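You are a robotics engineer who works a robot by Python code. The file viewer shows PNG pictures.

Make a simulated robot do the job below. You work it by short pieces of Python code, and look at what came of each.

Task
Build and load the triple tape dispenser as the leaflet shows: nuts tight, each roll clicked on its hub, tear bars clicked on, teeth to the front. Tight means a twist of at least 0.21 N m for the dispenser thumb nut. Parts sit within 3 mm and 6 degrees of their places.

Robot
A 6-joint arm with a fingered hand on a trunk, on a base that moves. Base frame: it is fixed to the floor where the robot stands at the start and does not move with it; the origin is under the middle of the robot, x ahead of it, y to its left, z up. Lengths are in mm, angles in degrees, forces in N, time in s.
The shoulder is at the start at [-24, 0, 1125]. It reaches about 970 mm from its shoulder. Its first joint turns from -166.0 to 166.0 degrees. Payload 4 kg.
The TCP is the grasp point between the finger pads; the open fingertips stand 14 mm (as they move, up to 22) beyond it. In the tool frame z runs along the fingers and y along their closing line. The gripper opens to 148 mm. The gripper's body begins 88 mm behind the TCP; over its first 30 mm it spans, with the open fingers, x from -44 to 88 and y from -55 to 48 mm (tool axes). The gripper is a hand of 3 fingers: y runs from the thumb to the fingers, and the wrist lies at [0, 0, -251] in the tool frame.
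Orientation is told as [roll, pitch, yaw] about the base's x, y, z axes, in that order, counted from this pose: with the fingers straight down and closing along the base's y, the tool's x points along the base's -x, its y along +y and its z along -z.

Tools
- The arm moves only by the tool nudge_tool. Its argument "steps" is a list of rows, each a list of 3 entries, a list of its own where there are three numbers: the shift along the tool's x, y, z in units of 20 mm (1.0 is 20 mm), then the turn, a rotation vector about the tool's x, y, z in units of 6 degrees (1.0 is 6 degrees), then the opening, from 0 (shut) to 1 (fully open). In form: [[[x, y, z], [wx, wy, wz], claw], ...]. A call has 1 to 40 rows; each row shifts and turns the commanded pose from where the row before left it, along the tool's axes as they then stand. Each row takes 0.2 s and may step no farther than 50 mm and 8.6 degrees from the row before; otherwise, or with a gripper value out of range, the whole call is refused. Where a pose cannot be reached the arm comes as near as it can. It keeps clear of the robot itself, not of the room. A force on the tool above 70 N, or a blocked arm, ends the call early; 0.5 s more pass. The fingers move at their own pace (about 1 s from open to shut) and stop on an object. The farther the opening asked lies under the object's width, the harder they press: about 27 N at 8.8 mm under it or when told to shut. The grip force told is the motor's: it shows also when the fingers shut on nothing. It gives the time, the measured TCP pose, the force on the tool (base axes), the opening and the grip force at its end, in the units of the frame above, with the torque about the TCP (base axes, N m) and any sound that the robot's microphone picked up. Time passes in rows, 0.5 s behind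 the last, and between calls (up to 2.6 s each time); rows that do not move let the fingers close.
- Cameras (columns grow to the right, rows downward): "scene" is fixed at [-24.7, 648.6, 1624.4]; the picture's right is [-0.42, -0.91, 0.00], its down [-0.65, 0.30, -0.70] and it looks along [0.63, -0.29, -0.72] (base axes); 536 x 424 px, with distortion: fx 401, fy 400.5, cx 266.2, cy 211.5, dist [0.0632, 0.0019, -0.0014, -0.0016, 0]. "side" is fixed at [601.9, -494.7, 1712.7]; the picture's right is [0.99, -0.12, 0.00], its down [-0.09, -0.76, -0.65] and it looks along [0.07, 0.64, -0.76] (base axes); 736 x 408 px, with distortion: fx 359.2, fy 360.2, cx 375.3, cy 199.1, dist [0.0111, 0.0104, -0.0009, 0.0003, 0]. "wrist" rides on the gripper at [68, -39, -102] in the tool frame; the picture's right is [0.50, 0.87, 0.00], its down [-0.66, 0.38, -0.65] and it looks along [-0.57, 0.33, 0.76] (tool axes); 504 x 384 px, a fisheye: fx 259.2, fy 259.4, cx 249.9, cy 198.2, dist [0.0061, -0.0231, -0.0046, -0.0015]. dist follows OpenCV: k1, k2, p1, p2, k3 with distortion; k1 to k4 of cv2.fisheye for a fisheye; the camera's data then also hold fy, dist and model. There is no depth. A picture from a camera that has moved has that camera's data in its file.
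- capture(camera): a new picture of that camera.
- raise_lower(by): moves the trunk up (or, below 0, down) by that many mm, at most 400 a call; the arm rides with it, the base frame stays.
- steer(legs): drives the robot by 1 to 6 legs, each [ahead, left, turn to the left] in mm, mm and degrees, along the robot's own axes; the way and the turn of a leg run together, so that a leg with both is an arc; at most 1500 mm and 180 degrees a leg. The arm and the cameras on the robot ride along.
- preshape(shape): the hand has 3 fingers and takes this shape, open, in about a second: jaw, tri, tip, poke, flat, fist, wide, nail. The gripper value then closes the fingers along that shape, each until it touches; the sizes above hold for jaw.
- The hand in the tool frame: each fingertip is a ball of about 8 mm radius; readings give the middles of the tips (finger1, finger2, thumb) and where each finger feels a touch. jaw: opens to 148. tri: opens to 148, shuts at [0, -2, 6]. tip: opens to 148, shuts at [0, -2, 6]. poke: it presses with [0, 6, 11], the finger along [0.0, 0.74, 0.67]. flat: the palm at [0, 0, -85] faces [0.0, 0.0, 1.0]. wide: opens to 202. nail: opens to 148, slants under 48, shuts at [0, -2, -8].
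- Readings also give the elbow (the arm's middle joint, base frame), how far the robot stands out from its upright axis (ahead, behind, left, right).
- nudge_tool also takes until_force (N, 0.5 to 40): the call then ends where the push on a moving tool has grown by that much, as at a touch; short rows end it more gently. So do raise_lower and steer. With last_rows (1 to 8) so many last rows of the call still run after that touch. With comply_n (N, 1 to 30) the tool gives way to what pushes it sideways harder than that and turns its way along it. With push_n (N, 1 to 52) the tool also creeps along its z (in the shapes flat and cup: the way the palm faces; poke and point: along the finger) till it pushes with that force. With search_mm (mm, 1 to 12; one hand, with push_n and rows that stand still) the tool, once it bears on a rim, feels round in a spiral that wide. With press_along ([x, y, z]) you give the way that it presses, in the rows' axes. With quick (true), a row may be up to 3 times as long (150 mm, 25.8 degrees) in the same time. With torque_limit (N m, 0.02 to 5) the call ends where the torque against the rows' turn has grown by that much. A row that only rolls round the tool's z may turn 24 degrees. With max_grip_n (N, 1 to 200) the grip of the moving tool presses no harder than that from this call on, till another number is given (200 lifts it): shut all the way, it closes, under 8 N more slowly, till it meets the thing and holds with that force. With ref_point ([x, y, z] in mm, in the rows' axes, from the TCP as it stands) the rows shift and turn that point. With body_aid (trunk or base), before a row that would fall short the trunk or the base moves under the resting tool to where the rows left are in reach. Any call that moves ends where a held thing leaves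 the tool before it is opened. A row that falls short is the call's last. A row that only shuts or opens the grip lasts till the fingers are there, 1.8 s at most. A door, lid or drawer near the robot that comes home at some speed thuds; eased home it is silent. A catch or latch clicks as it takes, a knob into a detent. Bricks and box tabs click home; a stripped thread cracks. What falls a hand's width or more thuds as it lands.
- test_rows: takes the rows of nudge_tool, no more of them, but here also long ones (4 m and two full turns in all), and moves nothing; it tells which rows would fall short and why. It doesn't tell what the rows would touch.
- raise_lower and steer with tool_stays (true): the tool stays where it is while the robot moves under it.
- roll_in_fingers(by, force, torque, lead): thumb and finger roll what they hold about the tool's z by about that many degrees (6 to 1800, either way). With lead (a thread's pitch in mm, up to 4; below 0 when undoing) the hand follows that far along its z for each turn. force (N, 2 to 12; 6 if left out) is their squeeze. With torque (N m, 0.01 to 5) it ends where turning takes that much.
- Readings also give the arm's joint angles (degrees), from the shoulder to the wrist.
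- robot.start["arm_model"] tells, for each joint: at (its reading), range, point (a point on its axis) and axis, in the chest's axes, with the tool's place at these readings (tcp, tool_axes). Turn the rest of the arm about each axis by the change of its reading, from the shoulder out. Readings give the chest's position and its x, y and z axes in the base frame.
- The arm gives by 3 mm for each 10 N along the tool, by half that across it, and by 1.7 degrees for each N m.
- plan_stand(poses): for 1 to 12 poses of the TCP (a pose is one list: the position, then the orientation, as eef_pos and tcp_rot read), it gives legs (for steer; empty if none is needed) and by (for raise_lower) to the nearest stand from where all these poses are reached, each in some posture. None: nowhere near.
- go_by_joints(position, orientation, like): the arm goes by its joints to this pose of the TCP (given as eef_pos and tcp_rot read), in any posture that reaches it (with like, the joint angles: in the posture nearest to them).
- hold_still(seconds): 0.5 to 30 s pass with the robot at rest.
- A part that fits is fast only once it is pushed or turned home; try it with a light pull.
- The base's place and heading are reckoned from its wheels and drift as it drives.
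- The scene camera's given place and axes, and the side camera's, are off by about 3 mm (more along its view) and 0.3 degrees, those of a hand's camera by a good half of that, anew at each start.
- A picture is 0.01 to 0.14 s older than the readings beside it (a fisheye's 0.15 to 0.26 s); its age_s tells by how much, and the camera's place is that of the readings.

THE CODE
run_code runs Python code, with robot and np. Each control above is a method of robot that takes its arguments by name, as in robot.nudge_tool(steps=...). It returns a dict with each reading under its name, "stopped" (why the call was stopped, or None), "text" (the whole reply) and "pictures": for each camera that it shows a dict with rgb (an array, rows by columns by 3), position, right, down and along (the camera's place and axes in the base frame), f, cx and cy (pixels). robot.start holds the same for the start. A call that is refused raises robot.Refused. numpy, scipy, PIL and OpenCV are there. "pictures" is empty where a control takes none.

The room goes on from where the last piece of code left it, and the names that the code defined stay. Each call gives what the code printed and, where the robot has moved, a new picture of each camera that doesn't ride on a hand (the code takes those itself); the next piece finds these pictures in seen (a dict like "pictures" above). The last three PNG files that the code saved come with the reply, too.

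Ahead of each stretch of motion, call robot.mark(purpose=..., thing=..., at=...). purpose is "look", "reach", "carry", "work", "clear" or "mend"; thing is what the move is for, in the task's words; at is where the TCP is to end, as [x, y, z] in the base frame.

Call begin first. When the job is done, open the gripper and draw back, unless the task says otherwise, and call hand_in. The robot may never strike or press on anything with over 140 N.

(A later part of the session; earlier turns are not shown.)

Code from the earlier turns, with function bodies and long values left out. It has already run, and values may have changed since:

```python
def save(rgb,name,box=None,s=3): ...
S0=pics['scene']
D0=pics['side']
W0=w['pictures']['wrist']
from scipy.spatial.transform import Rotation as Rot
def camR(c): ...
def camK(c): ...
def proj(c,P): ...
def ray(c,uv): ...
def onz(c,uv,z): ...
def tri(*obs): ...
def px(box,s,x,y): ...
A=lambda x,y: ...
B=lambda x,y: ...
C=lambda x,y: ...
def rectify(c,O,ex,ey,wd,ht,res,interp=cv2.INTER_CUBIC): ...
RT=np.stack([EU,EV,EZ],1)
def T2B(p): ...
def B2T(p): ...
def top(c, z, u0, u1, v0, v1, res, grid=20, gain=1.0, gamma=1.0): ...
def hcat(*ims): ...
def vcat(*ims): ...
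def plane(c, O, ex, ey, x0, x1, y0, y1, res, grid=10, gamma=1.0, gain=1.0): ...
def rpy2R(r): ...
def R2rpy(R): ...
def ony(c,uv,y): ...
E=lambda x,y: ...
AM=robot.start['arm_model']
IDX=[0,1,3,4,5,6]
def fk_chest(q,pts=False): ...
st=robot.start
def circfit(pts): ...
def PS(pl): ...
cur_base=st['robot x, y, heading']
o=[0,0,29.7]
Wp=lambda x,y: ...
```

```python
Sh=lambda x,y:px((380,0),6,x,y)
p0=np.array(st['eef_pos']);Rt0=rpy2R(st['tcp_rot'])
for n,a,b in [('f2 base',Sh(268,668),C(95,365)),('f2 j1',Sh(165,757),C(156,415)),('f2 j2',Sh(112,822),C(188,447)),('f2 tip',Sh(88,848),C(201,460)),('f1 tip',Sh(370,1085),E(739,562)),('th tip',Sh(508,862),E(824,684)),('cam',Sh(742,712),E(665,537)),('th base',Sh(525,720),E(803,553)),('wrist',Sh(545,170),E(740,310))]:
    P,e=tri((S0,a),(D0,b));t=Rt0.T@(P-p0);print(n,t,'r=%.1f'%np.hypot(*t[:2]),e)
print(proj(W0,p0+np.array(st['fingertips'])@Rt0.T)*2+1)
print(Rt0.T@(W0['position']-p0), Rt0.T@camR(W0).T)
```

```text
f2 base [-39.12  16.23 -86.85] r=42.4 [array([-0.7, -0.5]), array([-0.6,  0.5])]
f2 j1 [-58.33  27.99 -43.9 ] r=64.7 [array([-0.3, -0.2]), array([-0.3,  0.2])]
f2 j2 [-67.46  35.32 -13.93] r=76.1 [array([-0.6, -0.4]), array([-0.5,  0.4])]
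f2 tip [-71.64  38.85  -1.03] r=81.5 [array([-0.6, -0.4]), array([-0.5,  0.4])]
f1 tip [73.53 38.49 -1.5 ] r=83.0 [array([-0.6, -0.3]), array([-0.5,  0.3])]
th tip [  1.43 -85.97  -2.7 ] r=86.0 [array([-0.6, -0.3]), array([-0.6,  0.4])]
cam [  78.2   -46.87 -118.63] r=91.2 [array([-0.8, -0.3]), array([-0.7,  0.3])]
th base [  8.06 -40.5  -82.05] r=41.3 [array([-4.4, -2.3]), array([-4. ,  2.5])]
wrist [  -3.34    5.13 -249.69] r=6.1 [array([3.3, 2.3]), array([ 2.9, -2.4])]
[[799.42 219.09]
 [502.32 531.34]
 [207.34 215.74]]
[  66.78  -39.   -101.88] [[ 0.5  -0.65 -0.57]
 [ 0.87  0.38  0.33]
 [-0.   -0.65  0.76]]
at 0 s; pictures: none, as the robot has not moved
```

```python
RNG=np.array(AM['range'])[IDX]
def chest_at(u,v,hT=0,tilt=7.6,z=1130.3,ahead=-57.6):
    # chest pose in table frame
    Rz=Rot.from_euler('z',hT,degrees=True).as_matrix()
    return np.array([u,v,0])+Rz@np.array([ahead,3.4,z]),Rz@Rot.from_euler('y',tilt,degrees=True).as_matrix()
_ax=[np.array(AM['axis'][i])/np.linalg.norm(AM['axis'][i]) for i in IDX];_pt=[np.array(AM['point'][i]) for i in IDX];_at=np.array(AM['at'])[IDX]
_TA=np.array(AM['tool_axes']).T;_U,_,_V=np.linalg.svd(_TA);_TA=_U@_V
def _rod(a,t):
    K=np.array([[0,-a[2],a[1]],[a[2],0,-a[0]],[-a[1],a[0],0]]);return np.eye(3)+np.sin(t)*K+(1-np.cos(t))*K@K
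def fkJ(q):
    R=np.eye(3);t=np.zeros(3);ps=[];as_=[]
    for p,a,d in zip(_pt,_ax,np.radians(q-_at)):
        ps.append(R@p+t);as_.append(R@a);Ri=_rod(a,d);t=t+R@(p-Ri@p);R=R@Ri
    P=R@np.array(AM['tcp'])+t
    J=np.array([np.r_[np.cross(a,P-p),a*200] for p,a in zip(ps,as_)]).T
    return P,R@_TA,J,ps
def ik(chest,p,R,q0=None):
    c,Rc=chest;pc=Rc.T@(np.asarray(p)-c);Rq=Rc.T@R
    if q0 is None:
        w=pc-Rq[:,2]*251;q=np.array([-np.degrees(np.arctan2(w[1],w[0]-30)),30,80,0,60,0.])
        P,Rt,_,_=fkJ(q);M=Rt.T@Rq;q[5]=np.degrees(np.arctan2(M[1,0]-M[0,1],M[0,0]+M[1,1]))
    else: q=np.array(q0,float)
    for _ in range(80):
        P,Rt,J,ps=fkJ(q);e=np.r_[pc-P,Rot.from_matrix(Rq@Rt.T).as_rotvec()*200]
        if np.linalg.norm(e)<0.05:break
        dq=J.T@np.linalg.solve(J@J.T+100*np.eye(6),e);dq=np.degrees(dq);q+=dq*min(1,15/np.abs(dq).max());q[2]=max(q[2],12)
    return q,np.linalg.norm(e)
def RTy(yaw,pitch=0,roll=0): return rpy2R([roll,pitch,yaw])  # in table frame
def tiltR(R,axis,deg): return Rot.from_rotvec(np.array(axis,float)/np.linalg.norm(axis)*np.radians(deg)).as_matrix()@R
keys={'cheek4':([-24,-353,890],RTy(0)),'groove':([10,72,900],RTy(0)),'bar':([8,325,830],RTy(-90)),'studR':([92,-115,850],RTy(-90)),'nut1':([240,110,830],RTy(-90)),'nut2':([375,400,830],RTy(-90)),
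'tbL':([280,-35,835],RTy(-90)),'tb3':([340,338,835],RTy(-90)),'postL':([-100,52,885],RTy(-90)),'postR':([-100,-55,885],RTy(-90)),'roller':([172,430,835],RTy(-90)),'brown':([-17,-441,860],RTy(-90)),'hub1':([-72,190,860],RTy(-90)),'hub3':([-72,430,860],RTy(-90)),'roll1':([285,440,840],RTy(-90)),'roll2':([385,110,840],RTy(-90))}
for stand in [(-380,-20,0),(-330,150,0),(-330,280,0)]:
    print(stand)
    for k,(p,R) in keys.items():
        q,e=ik(chest_at(*stand),p,R);print('  ',k,q.round(0),round(e,1),'LIM' if ((q<RNG[:,0])|(q>RNG[:,1])).any() else '')
```

```text
(-380, -20, 0)
   cheek4 [  42.   34.  102.    8.   38. -138.] 0.0 
   groove [-12.  23. 120.  -3.  30. -75.] 0.0 
   bar [-39.  43.  96.  -8.  35.  46.] 0.0 
   studR [ 11.  37. 103.   3.  33. -13.] 0.0 
   nut1 [-11.  58.  60.  -2.  55.  12.] 0.0 
   nut2 [-28.  87.  12.  -3.  64.  28.] 105.8 
   tbL [ 2. 63. 48.  0. 62. -2.] 0.0 
   tb3 [-25.  86.  12.  -3.  72.  25.] 66.4 
   postL [-13.  16. 141.  -6.  17.  18.] 0.0 
   postR [  7.  15. 141.   3.  16. -10.] 0.0 
   roller [-38.  81.  12.  -5.  79.  38.] 6.5 
   brown [ 47.  45.  86.   8.  44. -53.] 0.0 
   hub1 [-32.  26. 126. -11.  21.  42.] 0.0 
   hub3 [-53.  44.  91.  -9.  41.  60.] 0.0 
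   roll1 [-33.  88.  12.  -4.  74.  33.] 67.9 
   roll2 [-9. 86. 12. -1. 76.  9.] 50.3 
(-330, 150, 0)
   cheek4 [  57.   47.   78.    8.   51. -152.] 0.0 
   groove [  13.   18.  129.    4.   25. -106.] 0.0 
   bar [-25.  31. 124. -10.  18.  34.] 0.0 
   studR [ 31.  39.  99.   7.  35. -36.] 0.0 
   nut1 [ 4. 49. 80.  1. 44. -5.] 0.0 
   nut2 [-19.  87.  12.  -2.  80.  19.] 31.8 
   tbL [ 16.  58.  58.   3.  56. -18.] 0.0 
   tb3 [-15.  77.  18.  -2.  77.  15.] 0.0 
   postL [ 22.  13. 147.  13.  13. -34.] 0.0 LIM
   postR [ 39.  18. 138.  15.  19. -53.] 0.0 
   roller [-28.  49.  80.  -5.  44.  31.] 0.0 
   brown [ 60.  64.  50.   7.  63. -63.] 0.0 
   hub1 [ -7.  18. 145.  -6.   9.  13.] 0.0 
   hub3 [-44.  28. 125. -14.  22.  57.] 0.0 
   roll1 [-24.  67.  39.  -3.  67.  25.] 0.0 
   roll2 [ 3. 79. 13.  0. 78. -3.] 14.6 
(-330, 280, 0)
   cheek4 [  63.   73.   26.    7.   78. -154.] 0.0 
   groove [  30.   23.  120.    8.   30. -127.] 0.0 
   bar [ -6.  28. 131.  -4.  14.  10.] 0.0 
   studR [ 42.  49.  80.   7.  46. -46.] 0.0 
   nut1 [ 16.  52.  73.   3.  48. -18.] 0.0 
   nut2 [-9. 80. 13. -1. 77.  9.] 12.3 
   tbL [ 27.  72.  31.   4.  71. -28.] 0.0 
   tb3 [-4. 66. 41. -1. 65.  5.] 0.0 
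   postL [ 42.  20. 135.  15.  20. -56.] 0.0 
   postR [ 53.  27. 120.  13.  28. -64.] 0.0 
   roller [-15.  43.  93.  -3.  37.  18.] 0.0 
   brown [ 65.  88.  12.   7.  78. -65.] 48.2 
   hub1 [ 18.  19. 143.  13.  11. -31.] 0.0 
   hub3 [-27.  21. 140. -15.  13.  42.] 0.0 
   roll1 [-14.  57.  60.  -2.  56.  15.] 0.0 
   roll2 [ 13.  79.  12.   2.  75. -13.] 33.6
at 0 s; pictures: none, as the robot has not moved
```

```python
LAST={'r':st}
SH=[]   # wrist shots
def upd(r,quiet=False):
    LAST['r']=r
    if not quiet: show(r)
    return r
G={'R':np.eye(3),'t':np.zeros(3)}  # odometry frame -> world
def O2T(p): return B2T(np.asarray(p,float)@G['R'].T+G['t'])
def T2O(p): return (T2B(p)-G['t'])@G['R']
def RO2T(R): return RT.T@G['R']@R
def RT2O(R): return G['R'].T@RT@R
def cur(r=None):
    r=r or LAST['r'];return O2T(r['eef_pos']),RO2T(rpy2R(r['tcp_rot']))
KNOWN=('time','eef_pos','tcp_rot','wrist_force','torque','gripper_width','finger_force','shape','fingertips','joint angles','elbow','trunk travel left (down, up)','robot x, y, heading','stands out','chest position','chest axes','pictures','text','stopped','arm_model')
def show(r):
    p,R=cur(r)
    print('t',r['time'],'T pos',p.round(1),'rpy',R2rpy(R).round(1),'F(T)',(RT.T@np.array(r['wrist_force'])).round(1),'M(T)',(RT.T@np.array(r['torque'])).round(2),'w',r['gripper_width'],'grip',r['finger_force'],'stop:',r['stopped'])
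    print('   tips',r['fingertips'],'q',r['joint angles'],{k:v for k,v in r.items() if k not in KNOWN})
def mark(purpose,thing,pT): robot.mark(purpose=purpose,thing=thing,at=[round(float(x),1) for x in T2O(pT)])
def leg_to(u,v,hT):
    x,y,h=LAST['r']['robot x, y, heading'];tg=T2O([u,v,0]);d=tg[:2]-np.array([x,y])
    hO=hT+29.7-np.degrees(np.arctan2(G['R'][1,0],G['R'][0,0]));t=hO-h;m=np.radians(h+t/2);k=np.sinc(np.radians(t/2)/np.pi)
    return [float((d[0]*np.cos(m)+d[1]*np.sin(m))/k),float((-d[0]*np.sin(m)+d[1]*np.cos(m))/k),float(t)]
lg=leg_to(-328,185,0);print(lg)
mark('reach','side plates (cheeks)',[113,240,1100])
r=upd(robot.steer(legs=[lg]));print(r['text'])
print(B2T([*r['robot x, y, heading'][:2],0]))
```

```text
[285.92211419695957, 140.55908143240185, 29.8]
t 6.6 T pos [  98.1  214.4 1098.9] rpy [ 0.1  0.1 -2. ] F(T) [0.6 0.4 0.8] M(T) [-0.01  0.02 -0.02] w 148.0 grip 0.0 stop: stopped in leg 1: the robot was blocked (the scanner: something stands in the base's way); the commanded pose is now the measured one
   tips [[71.3, 41.5, 5.7], [-70.6, 41.2, 6.7], [0.2, -82.1, 6.5]] q [-6.9, 9.5, 0.0, 99.8, -1.0, 63.2, -82.7] {'stops so far': 1, 'stopped in leg 1': "the robot was blocked (the scanner: something stands in the base's way); the commanded pose is now the measured one"}
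time: 6.6
eef_pos: [596.0, 439.9, 1098.9]
tcp_rot: [0.1, 0.1, 27.7]
wrist_force: [0.3, 0.6, 0.8]
torque: [-0.02, 0.01, -0.02]
gripper_width: 148.0
finger_force: 0.0
shape: jaw
fingertips: [[71.3, 41.5, 5.7], [-70.6, 41.2, 6.7], [0.2, -82.1, 6.5]]
joint angles: [-6.9, 9.5, 0.0, 99.8, -1.0, 63.2, -82.7]
elbow: [330.2, 253.1, 1471.6]
trunk travel left (down, up): [-275.0, 42.0]
robot x, y, heading: [222.8, 187.6, 27.9]
stands out: [527.0, 278.0, 334.0, 260.0]
chest position: [179.2, 161.8, 1129.6]
chest axes: [[0.8776, 0.4607, -0.1322], [-0.4648, 0.8854, 0.0], [0.1171, 0.0615, 0.9912]]
stops so far: 1
stopped in leg 1: the robot was blocked (the scanner: something stands in the base's way); the commanded pose is now the measured one
[-351.04  180.2     0.  ]
at 7 s; pictures: scene, side
```

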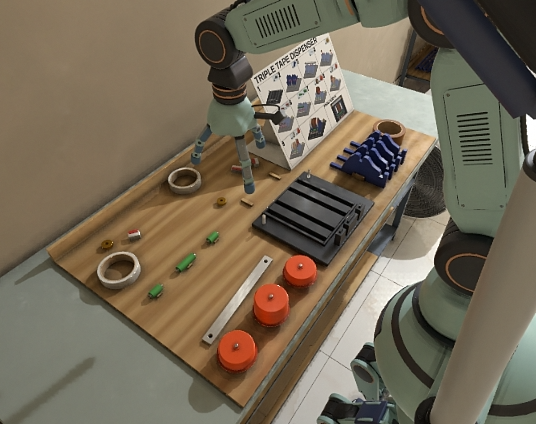

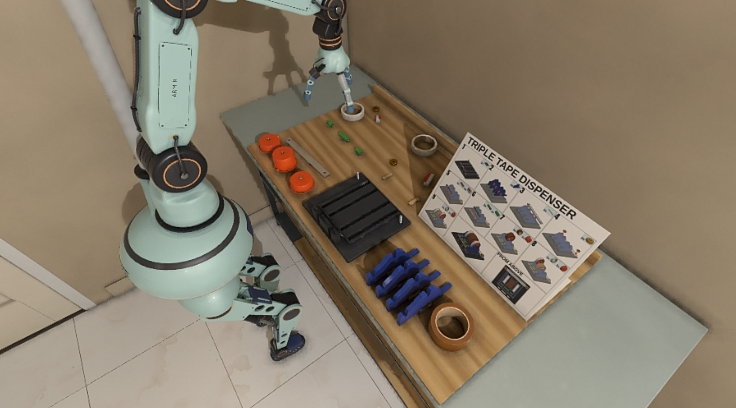

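```python
def shot(name=None,s=2,gamma=1.0):
    c=robot.capture(camera='wrist')['pictures']['wrist'];c=dict(c);c['G']={k:v.copy() for k,v in G.items()};c['r']={k:v for k,v in LAST['r'].items() if k!='pictures'}
    SH.append(c)
    if name: save((np.asarray(c['rgb'])/255.)**gamma*255,name,s=s)
    print('shot',len(SH)-1);return c
c=shot('a.png',3)
S1=seen['scene'];D1=seen['side']
print(c['position'],rpy2R(r['tcp_rot']).T@(c['position']-r['eef_pos']))
save(D1['rgb'],'b.png',(240,30,450,230),6)
```

```text
shot 0
[ 555.9  372.6 1202.6] [  66.97  -40.77 -103.65]
at 7 s; pictures: a.png, b.png
```

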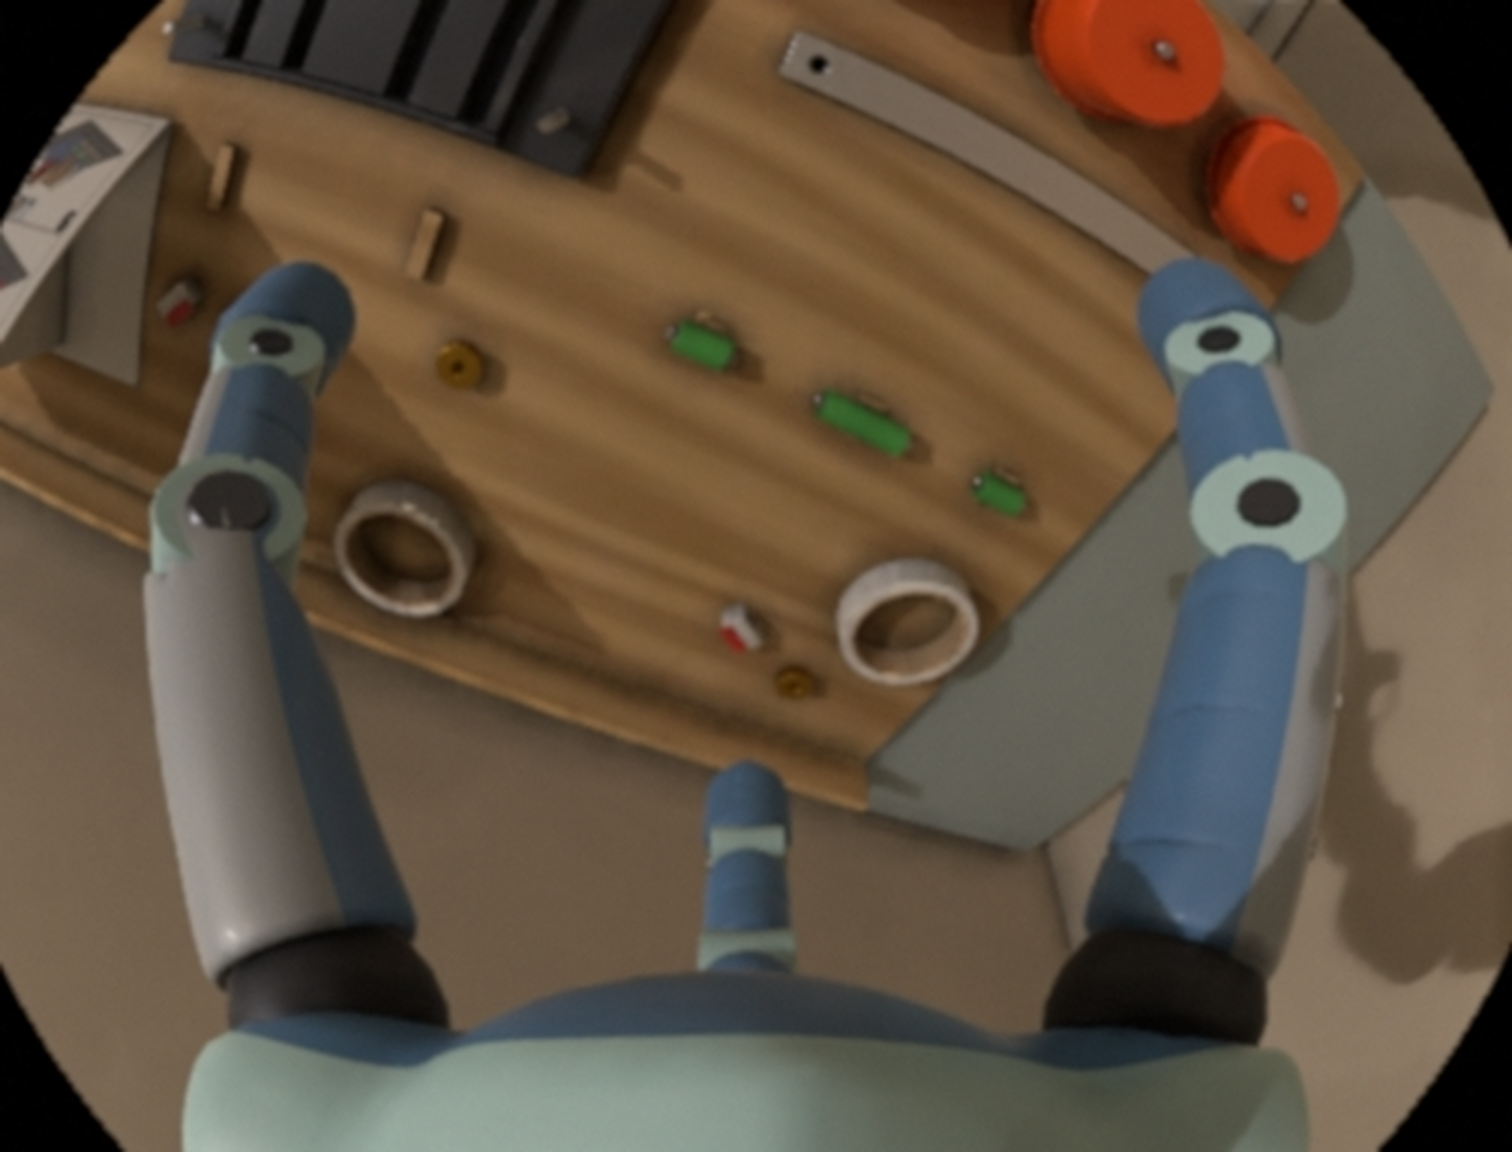

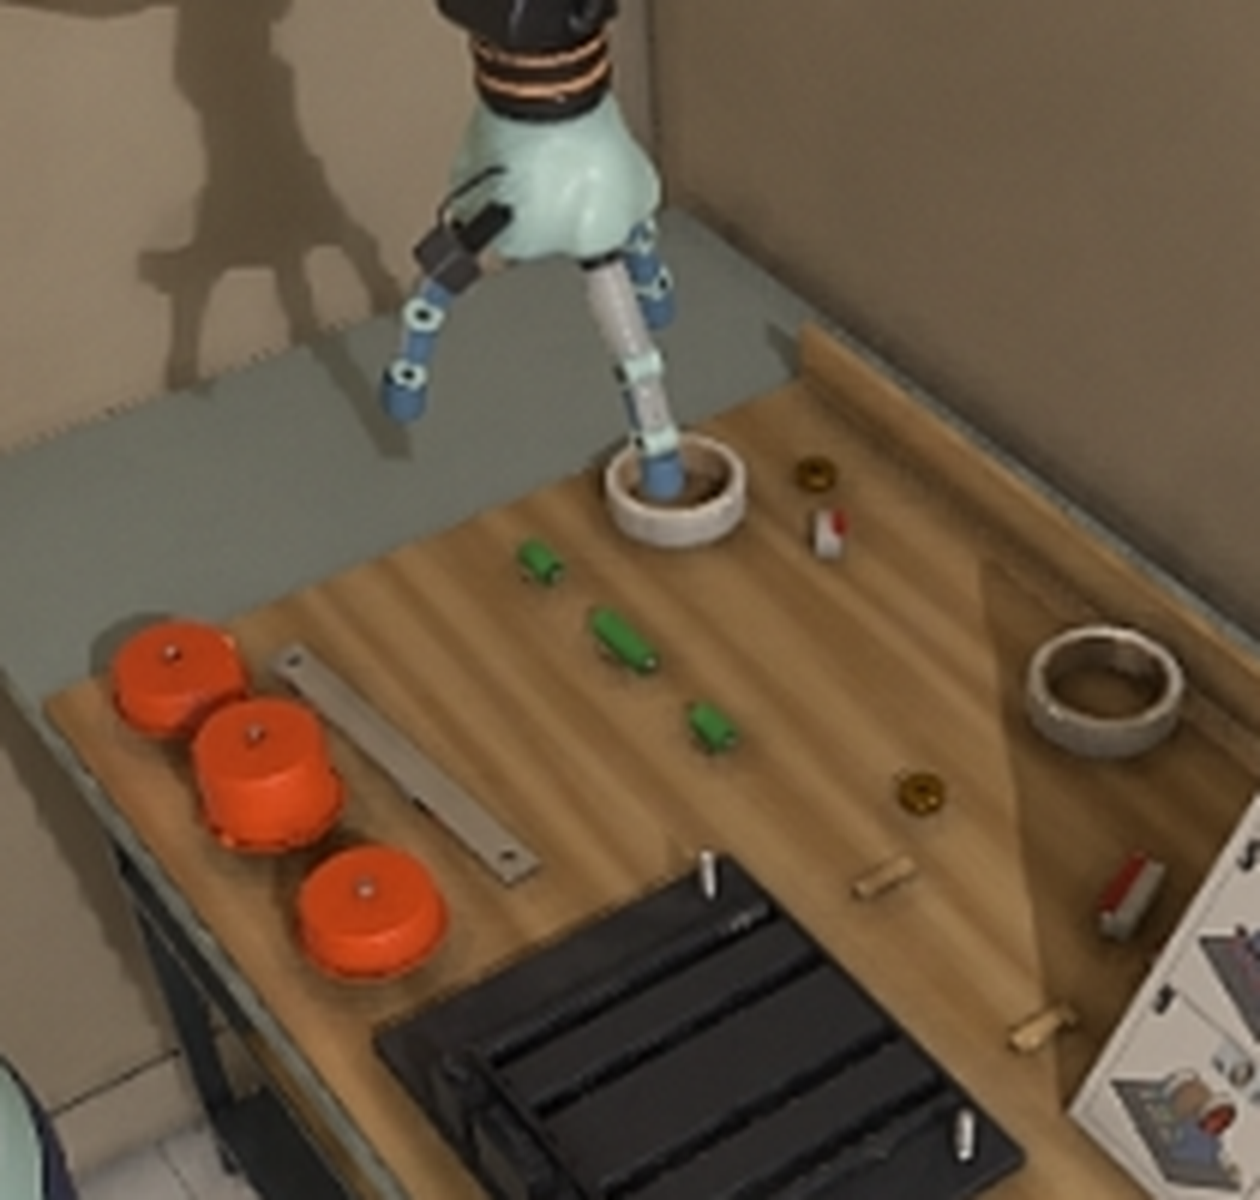

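```python
from scipy.spatial.transform import Slerp
OPEN={'c':1.0}
def rows_from(poses,start=None):
    p,R=start or cur();rows=[]
    for q,Rq,g in poses:
        d=R.T@(np.asarray(q)-p)/20;w=np.degrees(Rot.from_matrix(R.T@Rq).as_rotvec())/6
        rows.append([[float(x) for x in d],[float(x) for x in w],float(np.clip(g,0,1))]);p,R=np.asarray(q,float),Rq
    return rows
def path(wps,v=38,wv=7.5,blend=40,start=None,ease=True):
    # wps: (p,R or None,opening mm or None); flowing path with rounded corners
    p,R=start or cur();g=OPEN['c'];K=[(p,R,g)]
    for w_ in wps:
        q=np.asarray(w_[0],float);R=w_[1] if len(w_)>1 and w_[1] is not None else R
        if len(w_)>2 and w_[2] is not None: g=w_[2]/148.
        K.append((q,R,g))
    P=np.array([k[0] for k in K]);RR=Rot.from_matrix([k[1] for k in K]);Gs=np.array([k[2] for k in K])
    dl=np.linalg.norm(np.diff(P,axis=0),axis=1);da=np.degrees((RR[:-1].inv()*RR[1:]).magnitude())
    c=np.maximum(np.maximum(dl/v,da/wv),1e-3);s=np.r_[0,np.cumsum(c)];sl=Slerp(s,RR)
    lin=lambda t:np.array([np.interp(t,s,P[:,i]) for i in range(3)])
    def pos(t):
        for i in range(1,len(K)-1):
            b0=min(blend/max(dl[i-1],1e-6),0.5)*c[i-1];b1=min(blend/max(dl[i],1e-6),0.5)*c[i]
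            if s[i]-b0<t<s[i]+b1:
                a=(t-s[i]+b0)/(b0+b1);return (1-a)**2*lin(s[i]-b0)+2*a*(1-a)*P[i]+a*a*lin(s[i]+b1)
        return lin(t)
    n=max(1,int(np.ceil(s[-1]+(1.2 if ease and s[-1]>1 else 0))))
    while True:
        wgt=np.ones(n)
        if ease and n>=3: wgt[0]=0.55;wgt[-1]=0.4
        ts=np.cumsum(wgt)/wgt.sum()*s[-1];ts=np.minimum(ts,s[-1])
        out=[(pos(t),sl([t]).as_matrix()[0],np.interp(t,s,Gs)) for t in ts]
        rw=rows_from(out,K[0][:2])
        if max(np.linalg.norm(x[0]) for x in rw)<2.45 and max(np.linalg.norm(x[1]) for x in rw)<1.42: return out,rw
        n+=1
def run(rows,quiet=False,**kw):
    r=robot.nudge_tool(steps=rows,**kw);OPEN['c']=rows[-1][2];return upd(r,quiet)
def go(wps,v=38,wv=7.5,blend=40,test=True,ease=True,**kw):
    out,rw=path(wps,v,wv,blend,ease=ease)
    if test:
        t=robot.test_rows(steps=rw[:40])['text']
        if 'every row is in reach' not in t: raise RuntimeError(t)
    while len(rw)>40:
        r=run(rw[:40],**kw);rw=rw[40:]
        if r['stopped']: return r
    return run(rw,**kw)
def grip(mm,n=1,**kw): return run([[[0,0,0],[0,0,0],mm/148.]]*n,**kw)
mark('reach','side plate 1',[-24,-219,890])
r=go([([-45,5,1000],RTy(0))])
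c=shot('a.png',3,0.7)
print(rpy2R(r['tcp_rot']).T@(c['position']-r['eef_pos']))
```

```text
t 8.8 T pos [ -45.6    5.2 1000.4] rpy [-0.1 -0.2  0.3] F(T) [ 0.9 -1.3  0.6] M(T) [ 0.02 -0.03  0.01] w 148.0 grip 0.1 stop: None
   tips [[71.3, 41.5, 5.7], [-70.6, 41.2, 6.7], [0.2, -82.1, 6.5]] q [27.2, 4.6, 0.0, 127.2, 5.2, 41.3, -123.1] {"joints allow a turn about the tool's z of": [290.0, -50.0], 'stops so far': 1}
shot 1
[  67.68  -38.61 -101.07]
at 9 s; pictures: scene, side, a.png
```

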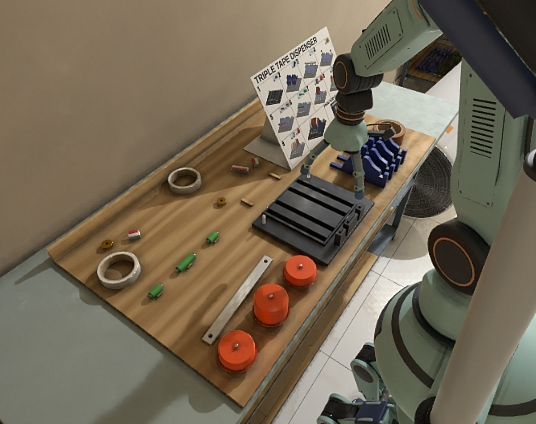

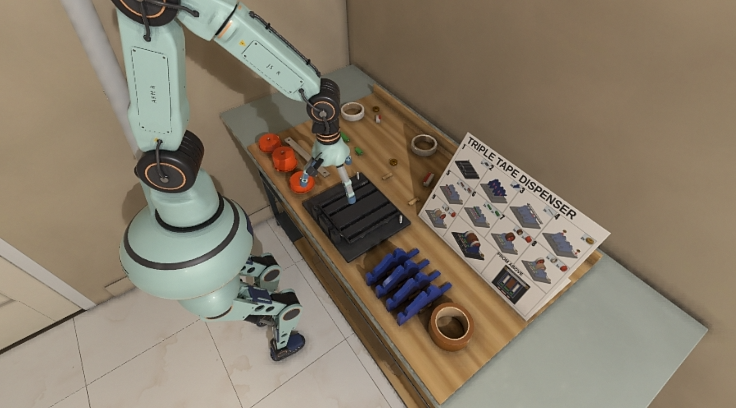

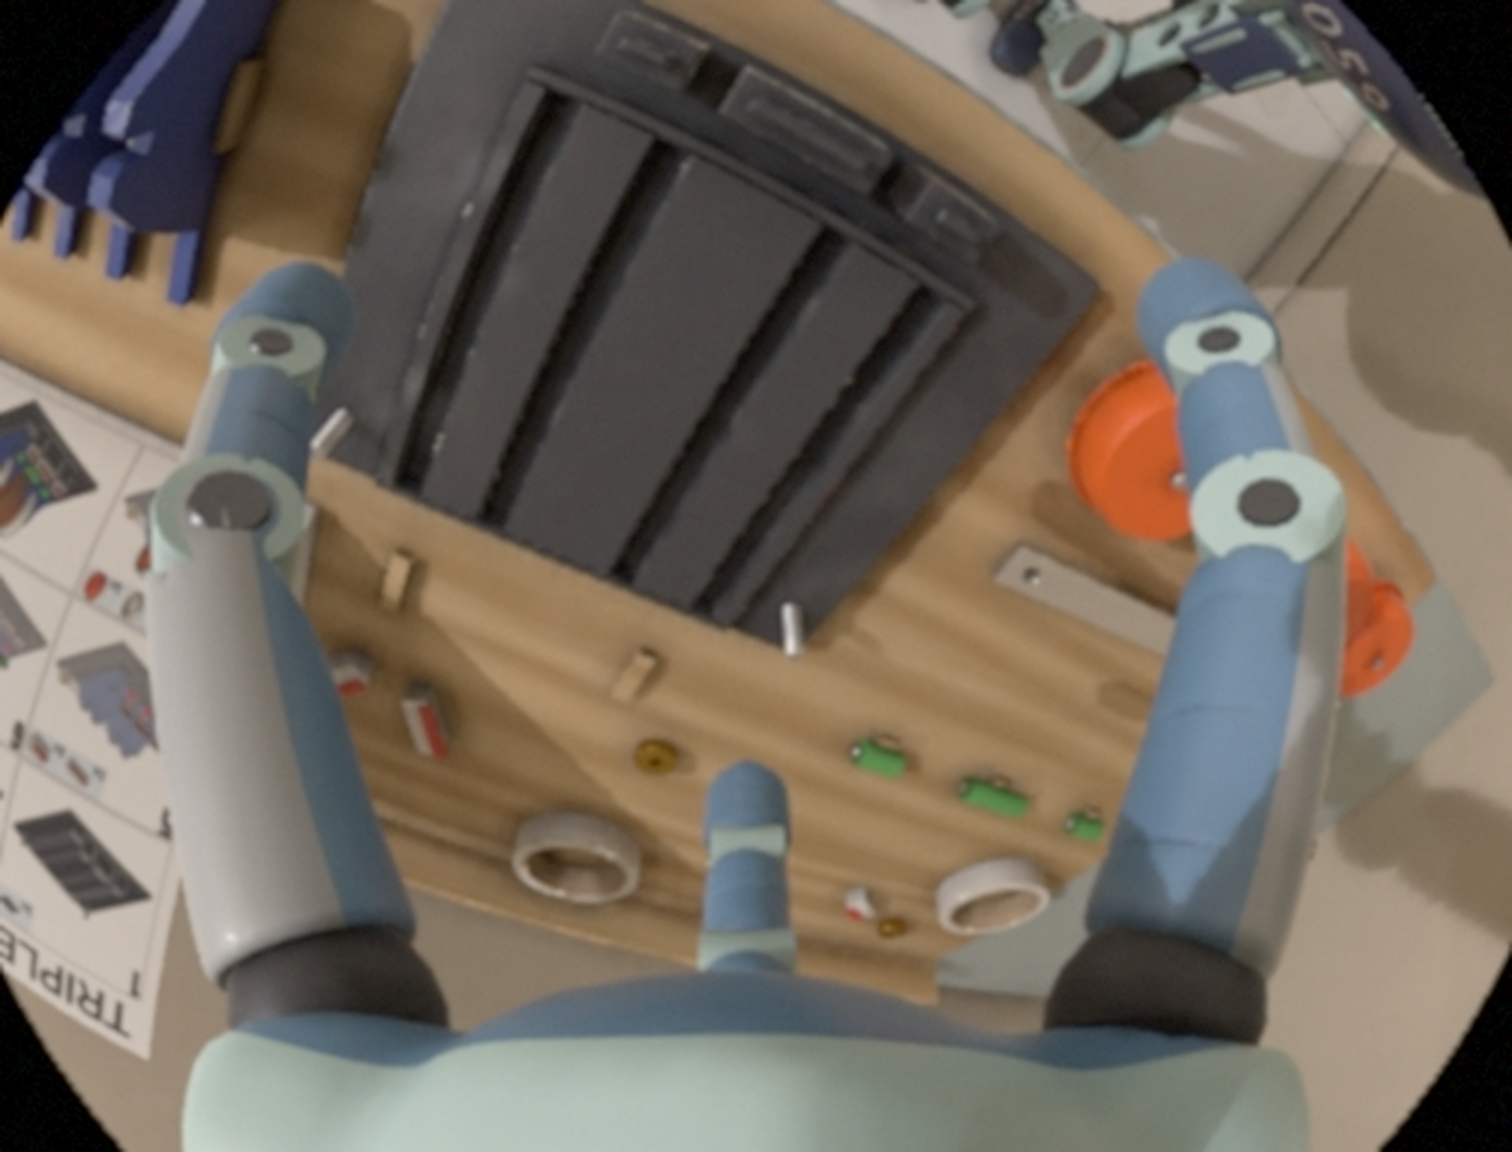

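```python
r=go([([-30,-190,975],RTy(0),60),([-24,-214.5,940],RTy(0),38)])
c=shot('a.png',3,0.7)
print(rpy2R(r['tcp_rot']).T@(c['position']-r['eef_pos']))
c2=robot.capture(camera='wrist')['pictures']['wrist'];print(c['position'],c2['position'],c['along'].tolist(),c2['along'].tolist(), np.abs(c2['rgb'].astype(float)-c['rgb']).mean())
save(seen['scene']['rgb'],'b.png',(320,80,440,200),8)
```

```text
t 10.9 T pos [ -24.2 -214.2  939.3] rpy [ 0.  -0.1 -0.3] F(T) [ 0.2 -0.8  0.6] M(T) [-0.05 -0.04  0.03] w 51.3 grip 1.9 stop: None
   tips [[26.5, 14.8, 5.8], [-26.0, 14.6, 5.9], [0.1, -38.0, 5.3]] q [47.5, 31.0, 0.0, 98.5, 8.0, 45.6, -144.5] {"joints allow a turn about the tool's z of": [310.0, -20.0], 'stops so far': 1}
shot 2
[  68.93  -40.15 -101.62]
[ 661.6  -61.9 1040.8] [ 661.6  -61.9 1040.8] [0.3337, 0.5637, -0.7555] [0.3337, 0.5637, -0.7555] 3.2885526895943564
at 11 s; pictures: scene, side, a.png, b.png
```

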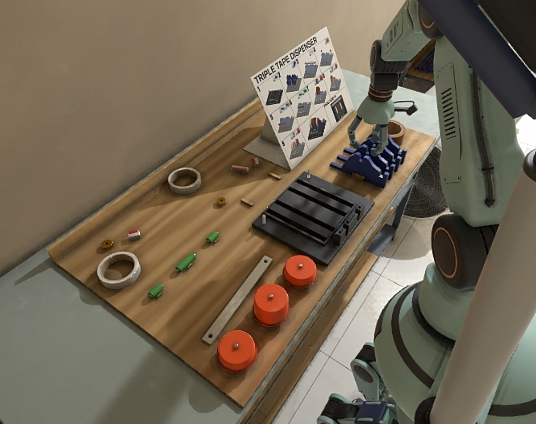

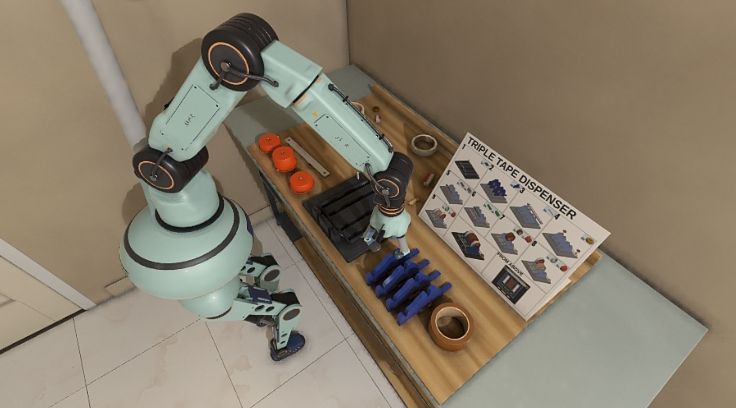

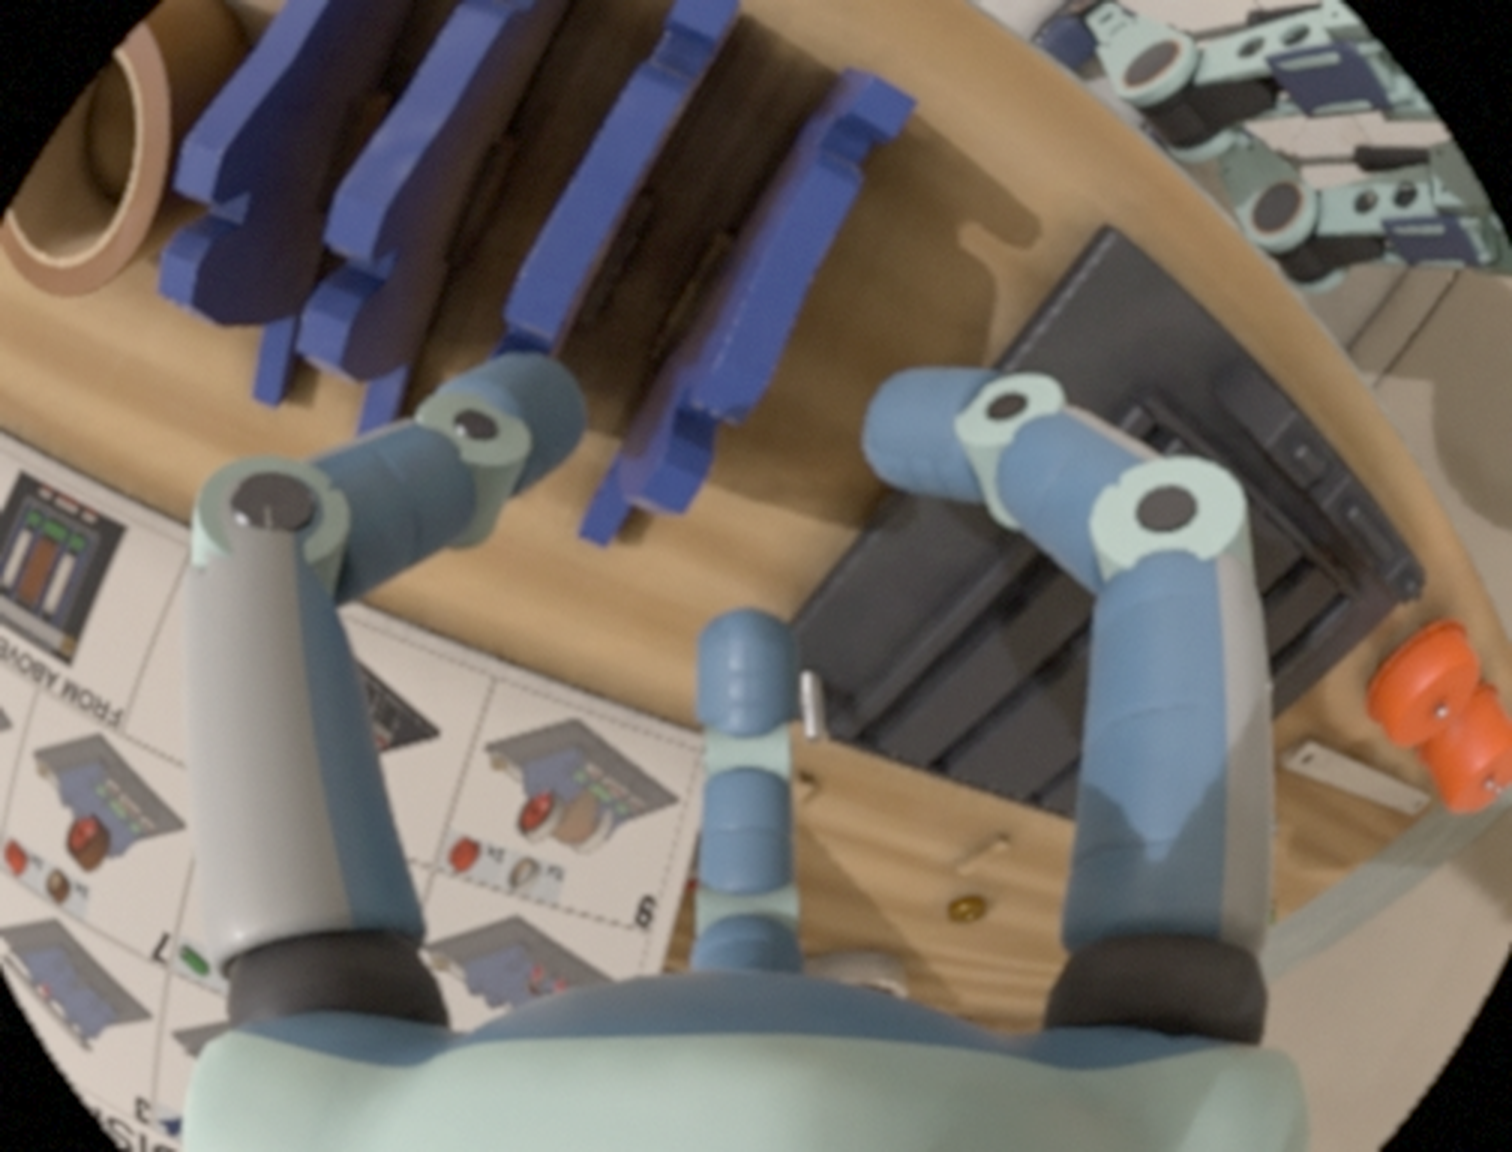

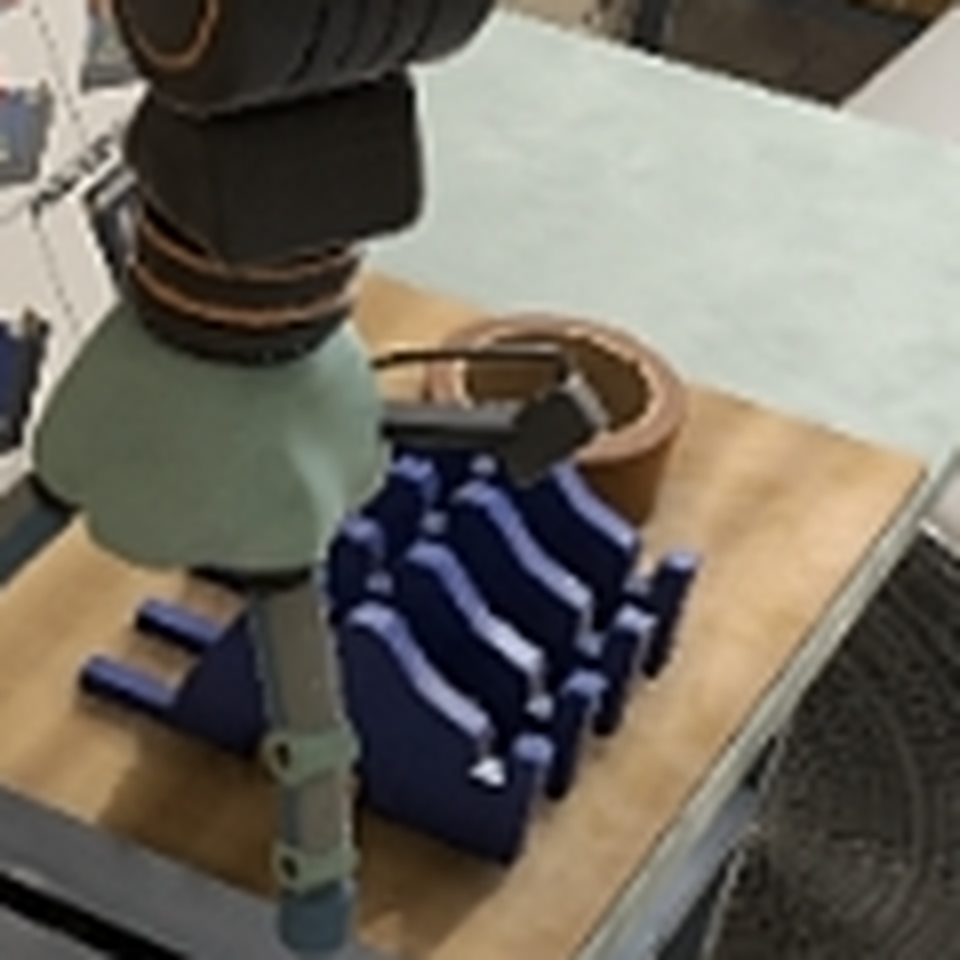

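```python
def shot(name=None,s=3,gamma=0.8,n=6):
    cs=[robot.capture(camera='wrist')['pictures']['wrist'] for _ in range(n)]
    c=dict(cs[-1]);keep=[x for x in cs if np.abs(x['position']-c['position']).max()<0.11]
    c['rgb']=np.mean([x['rgb'].astype(float) for x in keep],0).round().astype(np.uint8)
    c['G']={k:v.copy() for k,v in G.items()};c['r']={k:v for k,v in LAST['r'].items() if k!='pictures'}
    SH.append(c)
    if name: save((np.asarray(c['rgb'])/255.)**gamma*255,name,s=s)
    print('shot',len(SH)-1,len(keep),'cam',c['position']);return c
def fixed(cam,n=6):
    cs=[robot.capture(camera=cam)['pictures'][cam] for _ in range(n)];c=dict(cs[-1]);c['rgb']=np.mean([x['rgb'].astype(float) for x in cs],0).round().astype(np.uint8);return c
c=shot('a.png')
print(r['eef_pos'],r['tcp_rot'],rpy2R(r['tcp_rot']).T@(c['position']-r['eef_pos']))
r=upd(robot.hold_still(seconds=0.5));c=robot.capture(camera='wrist')['pictures']['wrist']
print(r['eef_pos'],r['tcp_rot'],c['position'],rpy2R(r['tcp_rot']).T@(c['position']-r['eef_pos']))
np.set_printoptions(precision=4);print(rpy2R(r['tcp_rot']).T@camR(c).T,Rt0.T@camR(W0).T);np.set_printoptions(precision=2)
```

```text
shot 3 6 cam [ 661.6  -61.9 1040.8]
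[702.1, 7.0, 939.3] [0.0, -0.1, 29.4] [  68.93  -40.15 -101.62]
t 11.6 T pos [ -24.1 -214.   939.5] rpy [-0.1 -0.1 -0.3] F(T) [0.1 0.8 0.6] M(T) [ 0.01  0.   -0.02] w 35.8 grip 0.0 stop: None
   tips [[17.4, 9.9, 4.0], [-16.6, 10.2, 4.0], [0.1, -24.6, 3.5]] q [47.5, 30.9, 0.0, 98.7, 7.9, 45.4, -144.4] {'mean force': [-0.12, -0.03, 0.28], 'stops so far': 1}
[702.1, 7.2, 939.5] [-0.1, -0.1, 29.4] [ 661.6  -61.8 1040.9] [  68.98  -40.41 -101.45]
[[ 0.5003 -0.655  -0.5663]
 [ 0.8659  0.3776  0.3282]
 [-0.0011 -0.6545  0.756 ]] [[ 0.501  -0.6542 -0.5665]
 [ 0.8654  0.3787  0.3281]
 [-0.0002 -0.6547  0.7559]]
at 12 s; pictures: scene, side, a.png
```

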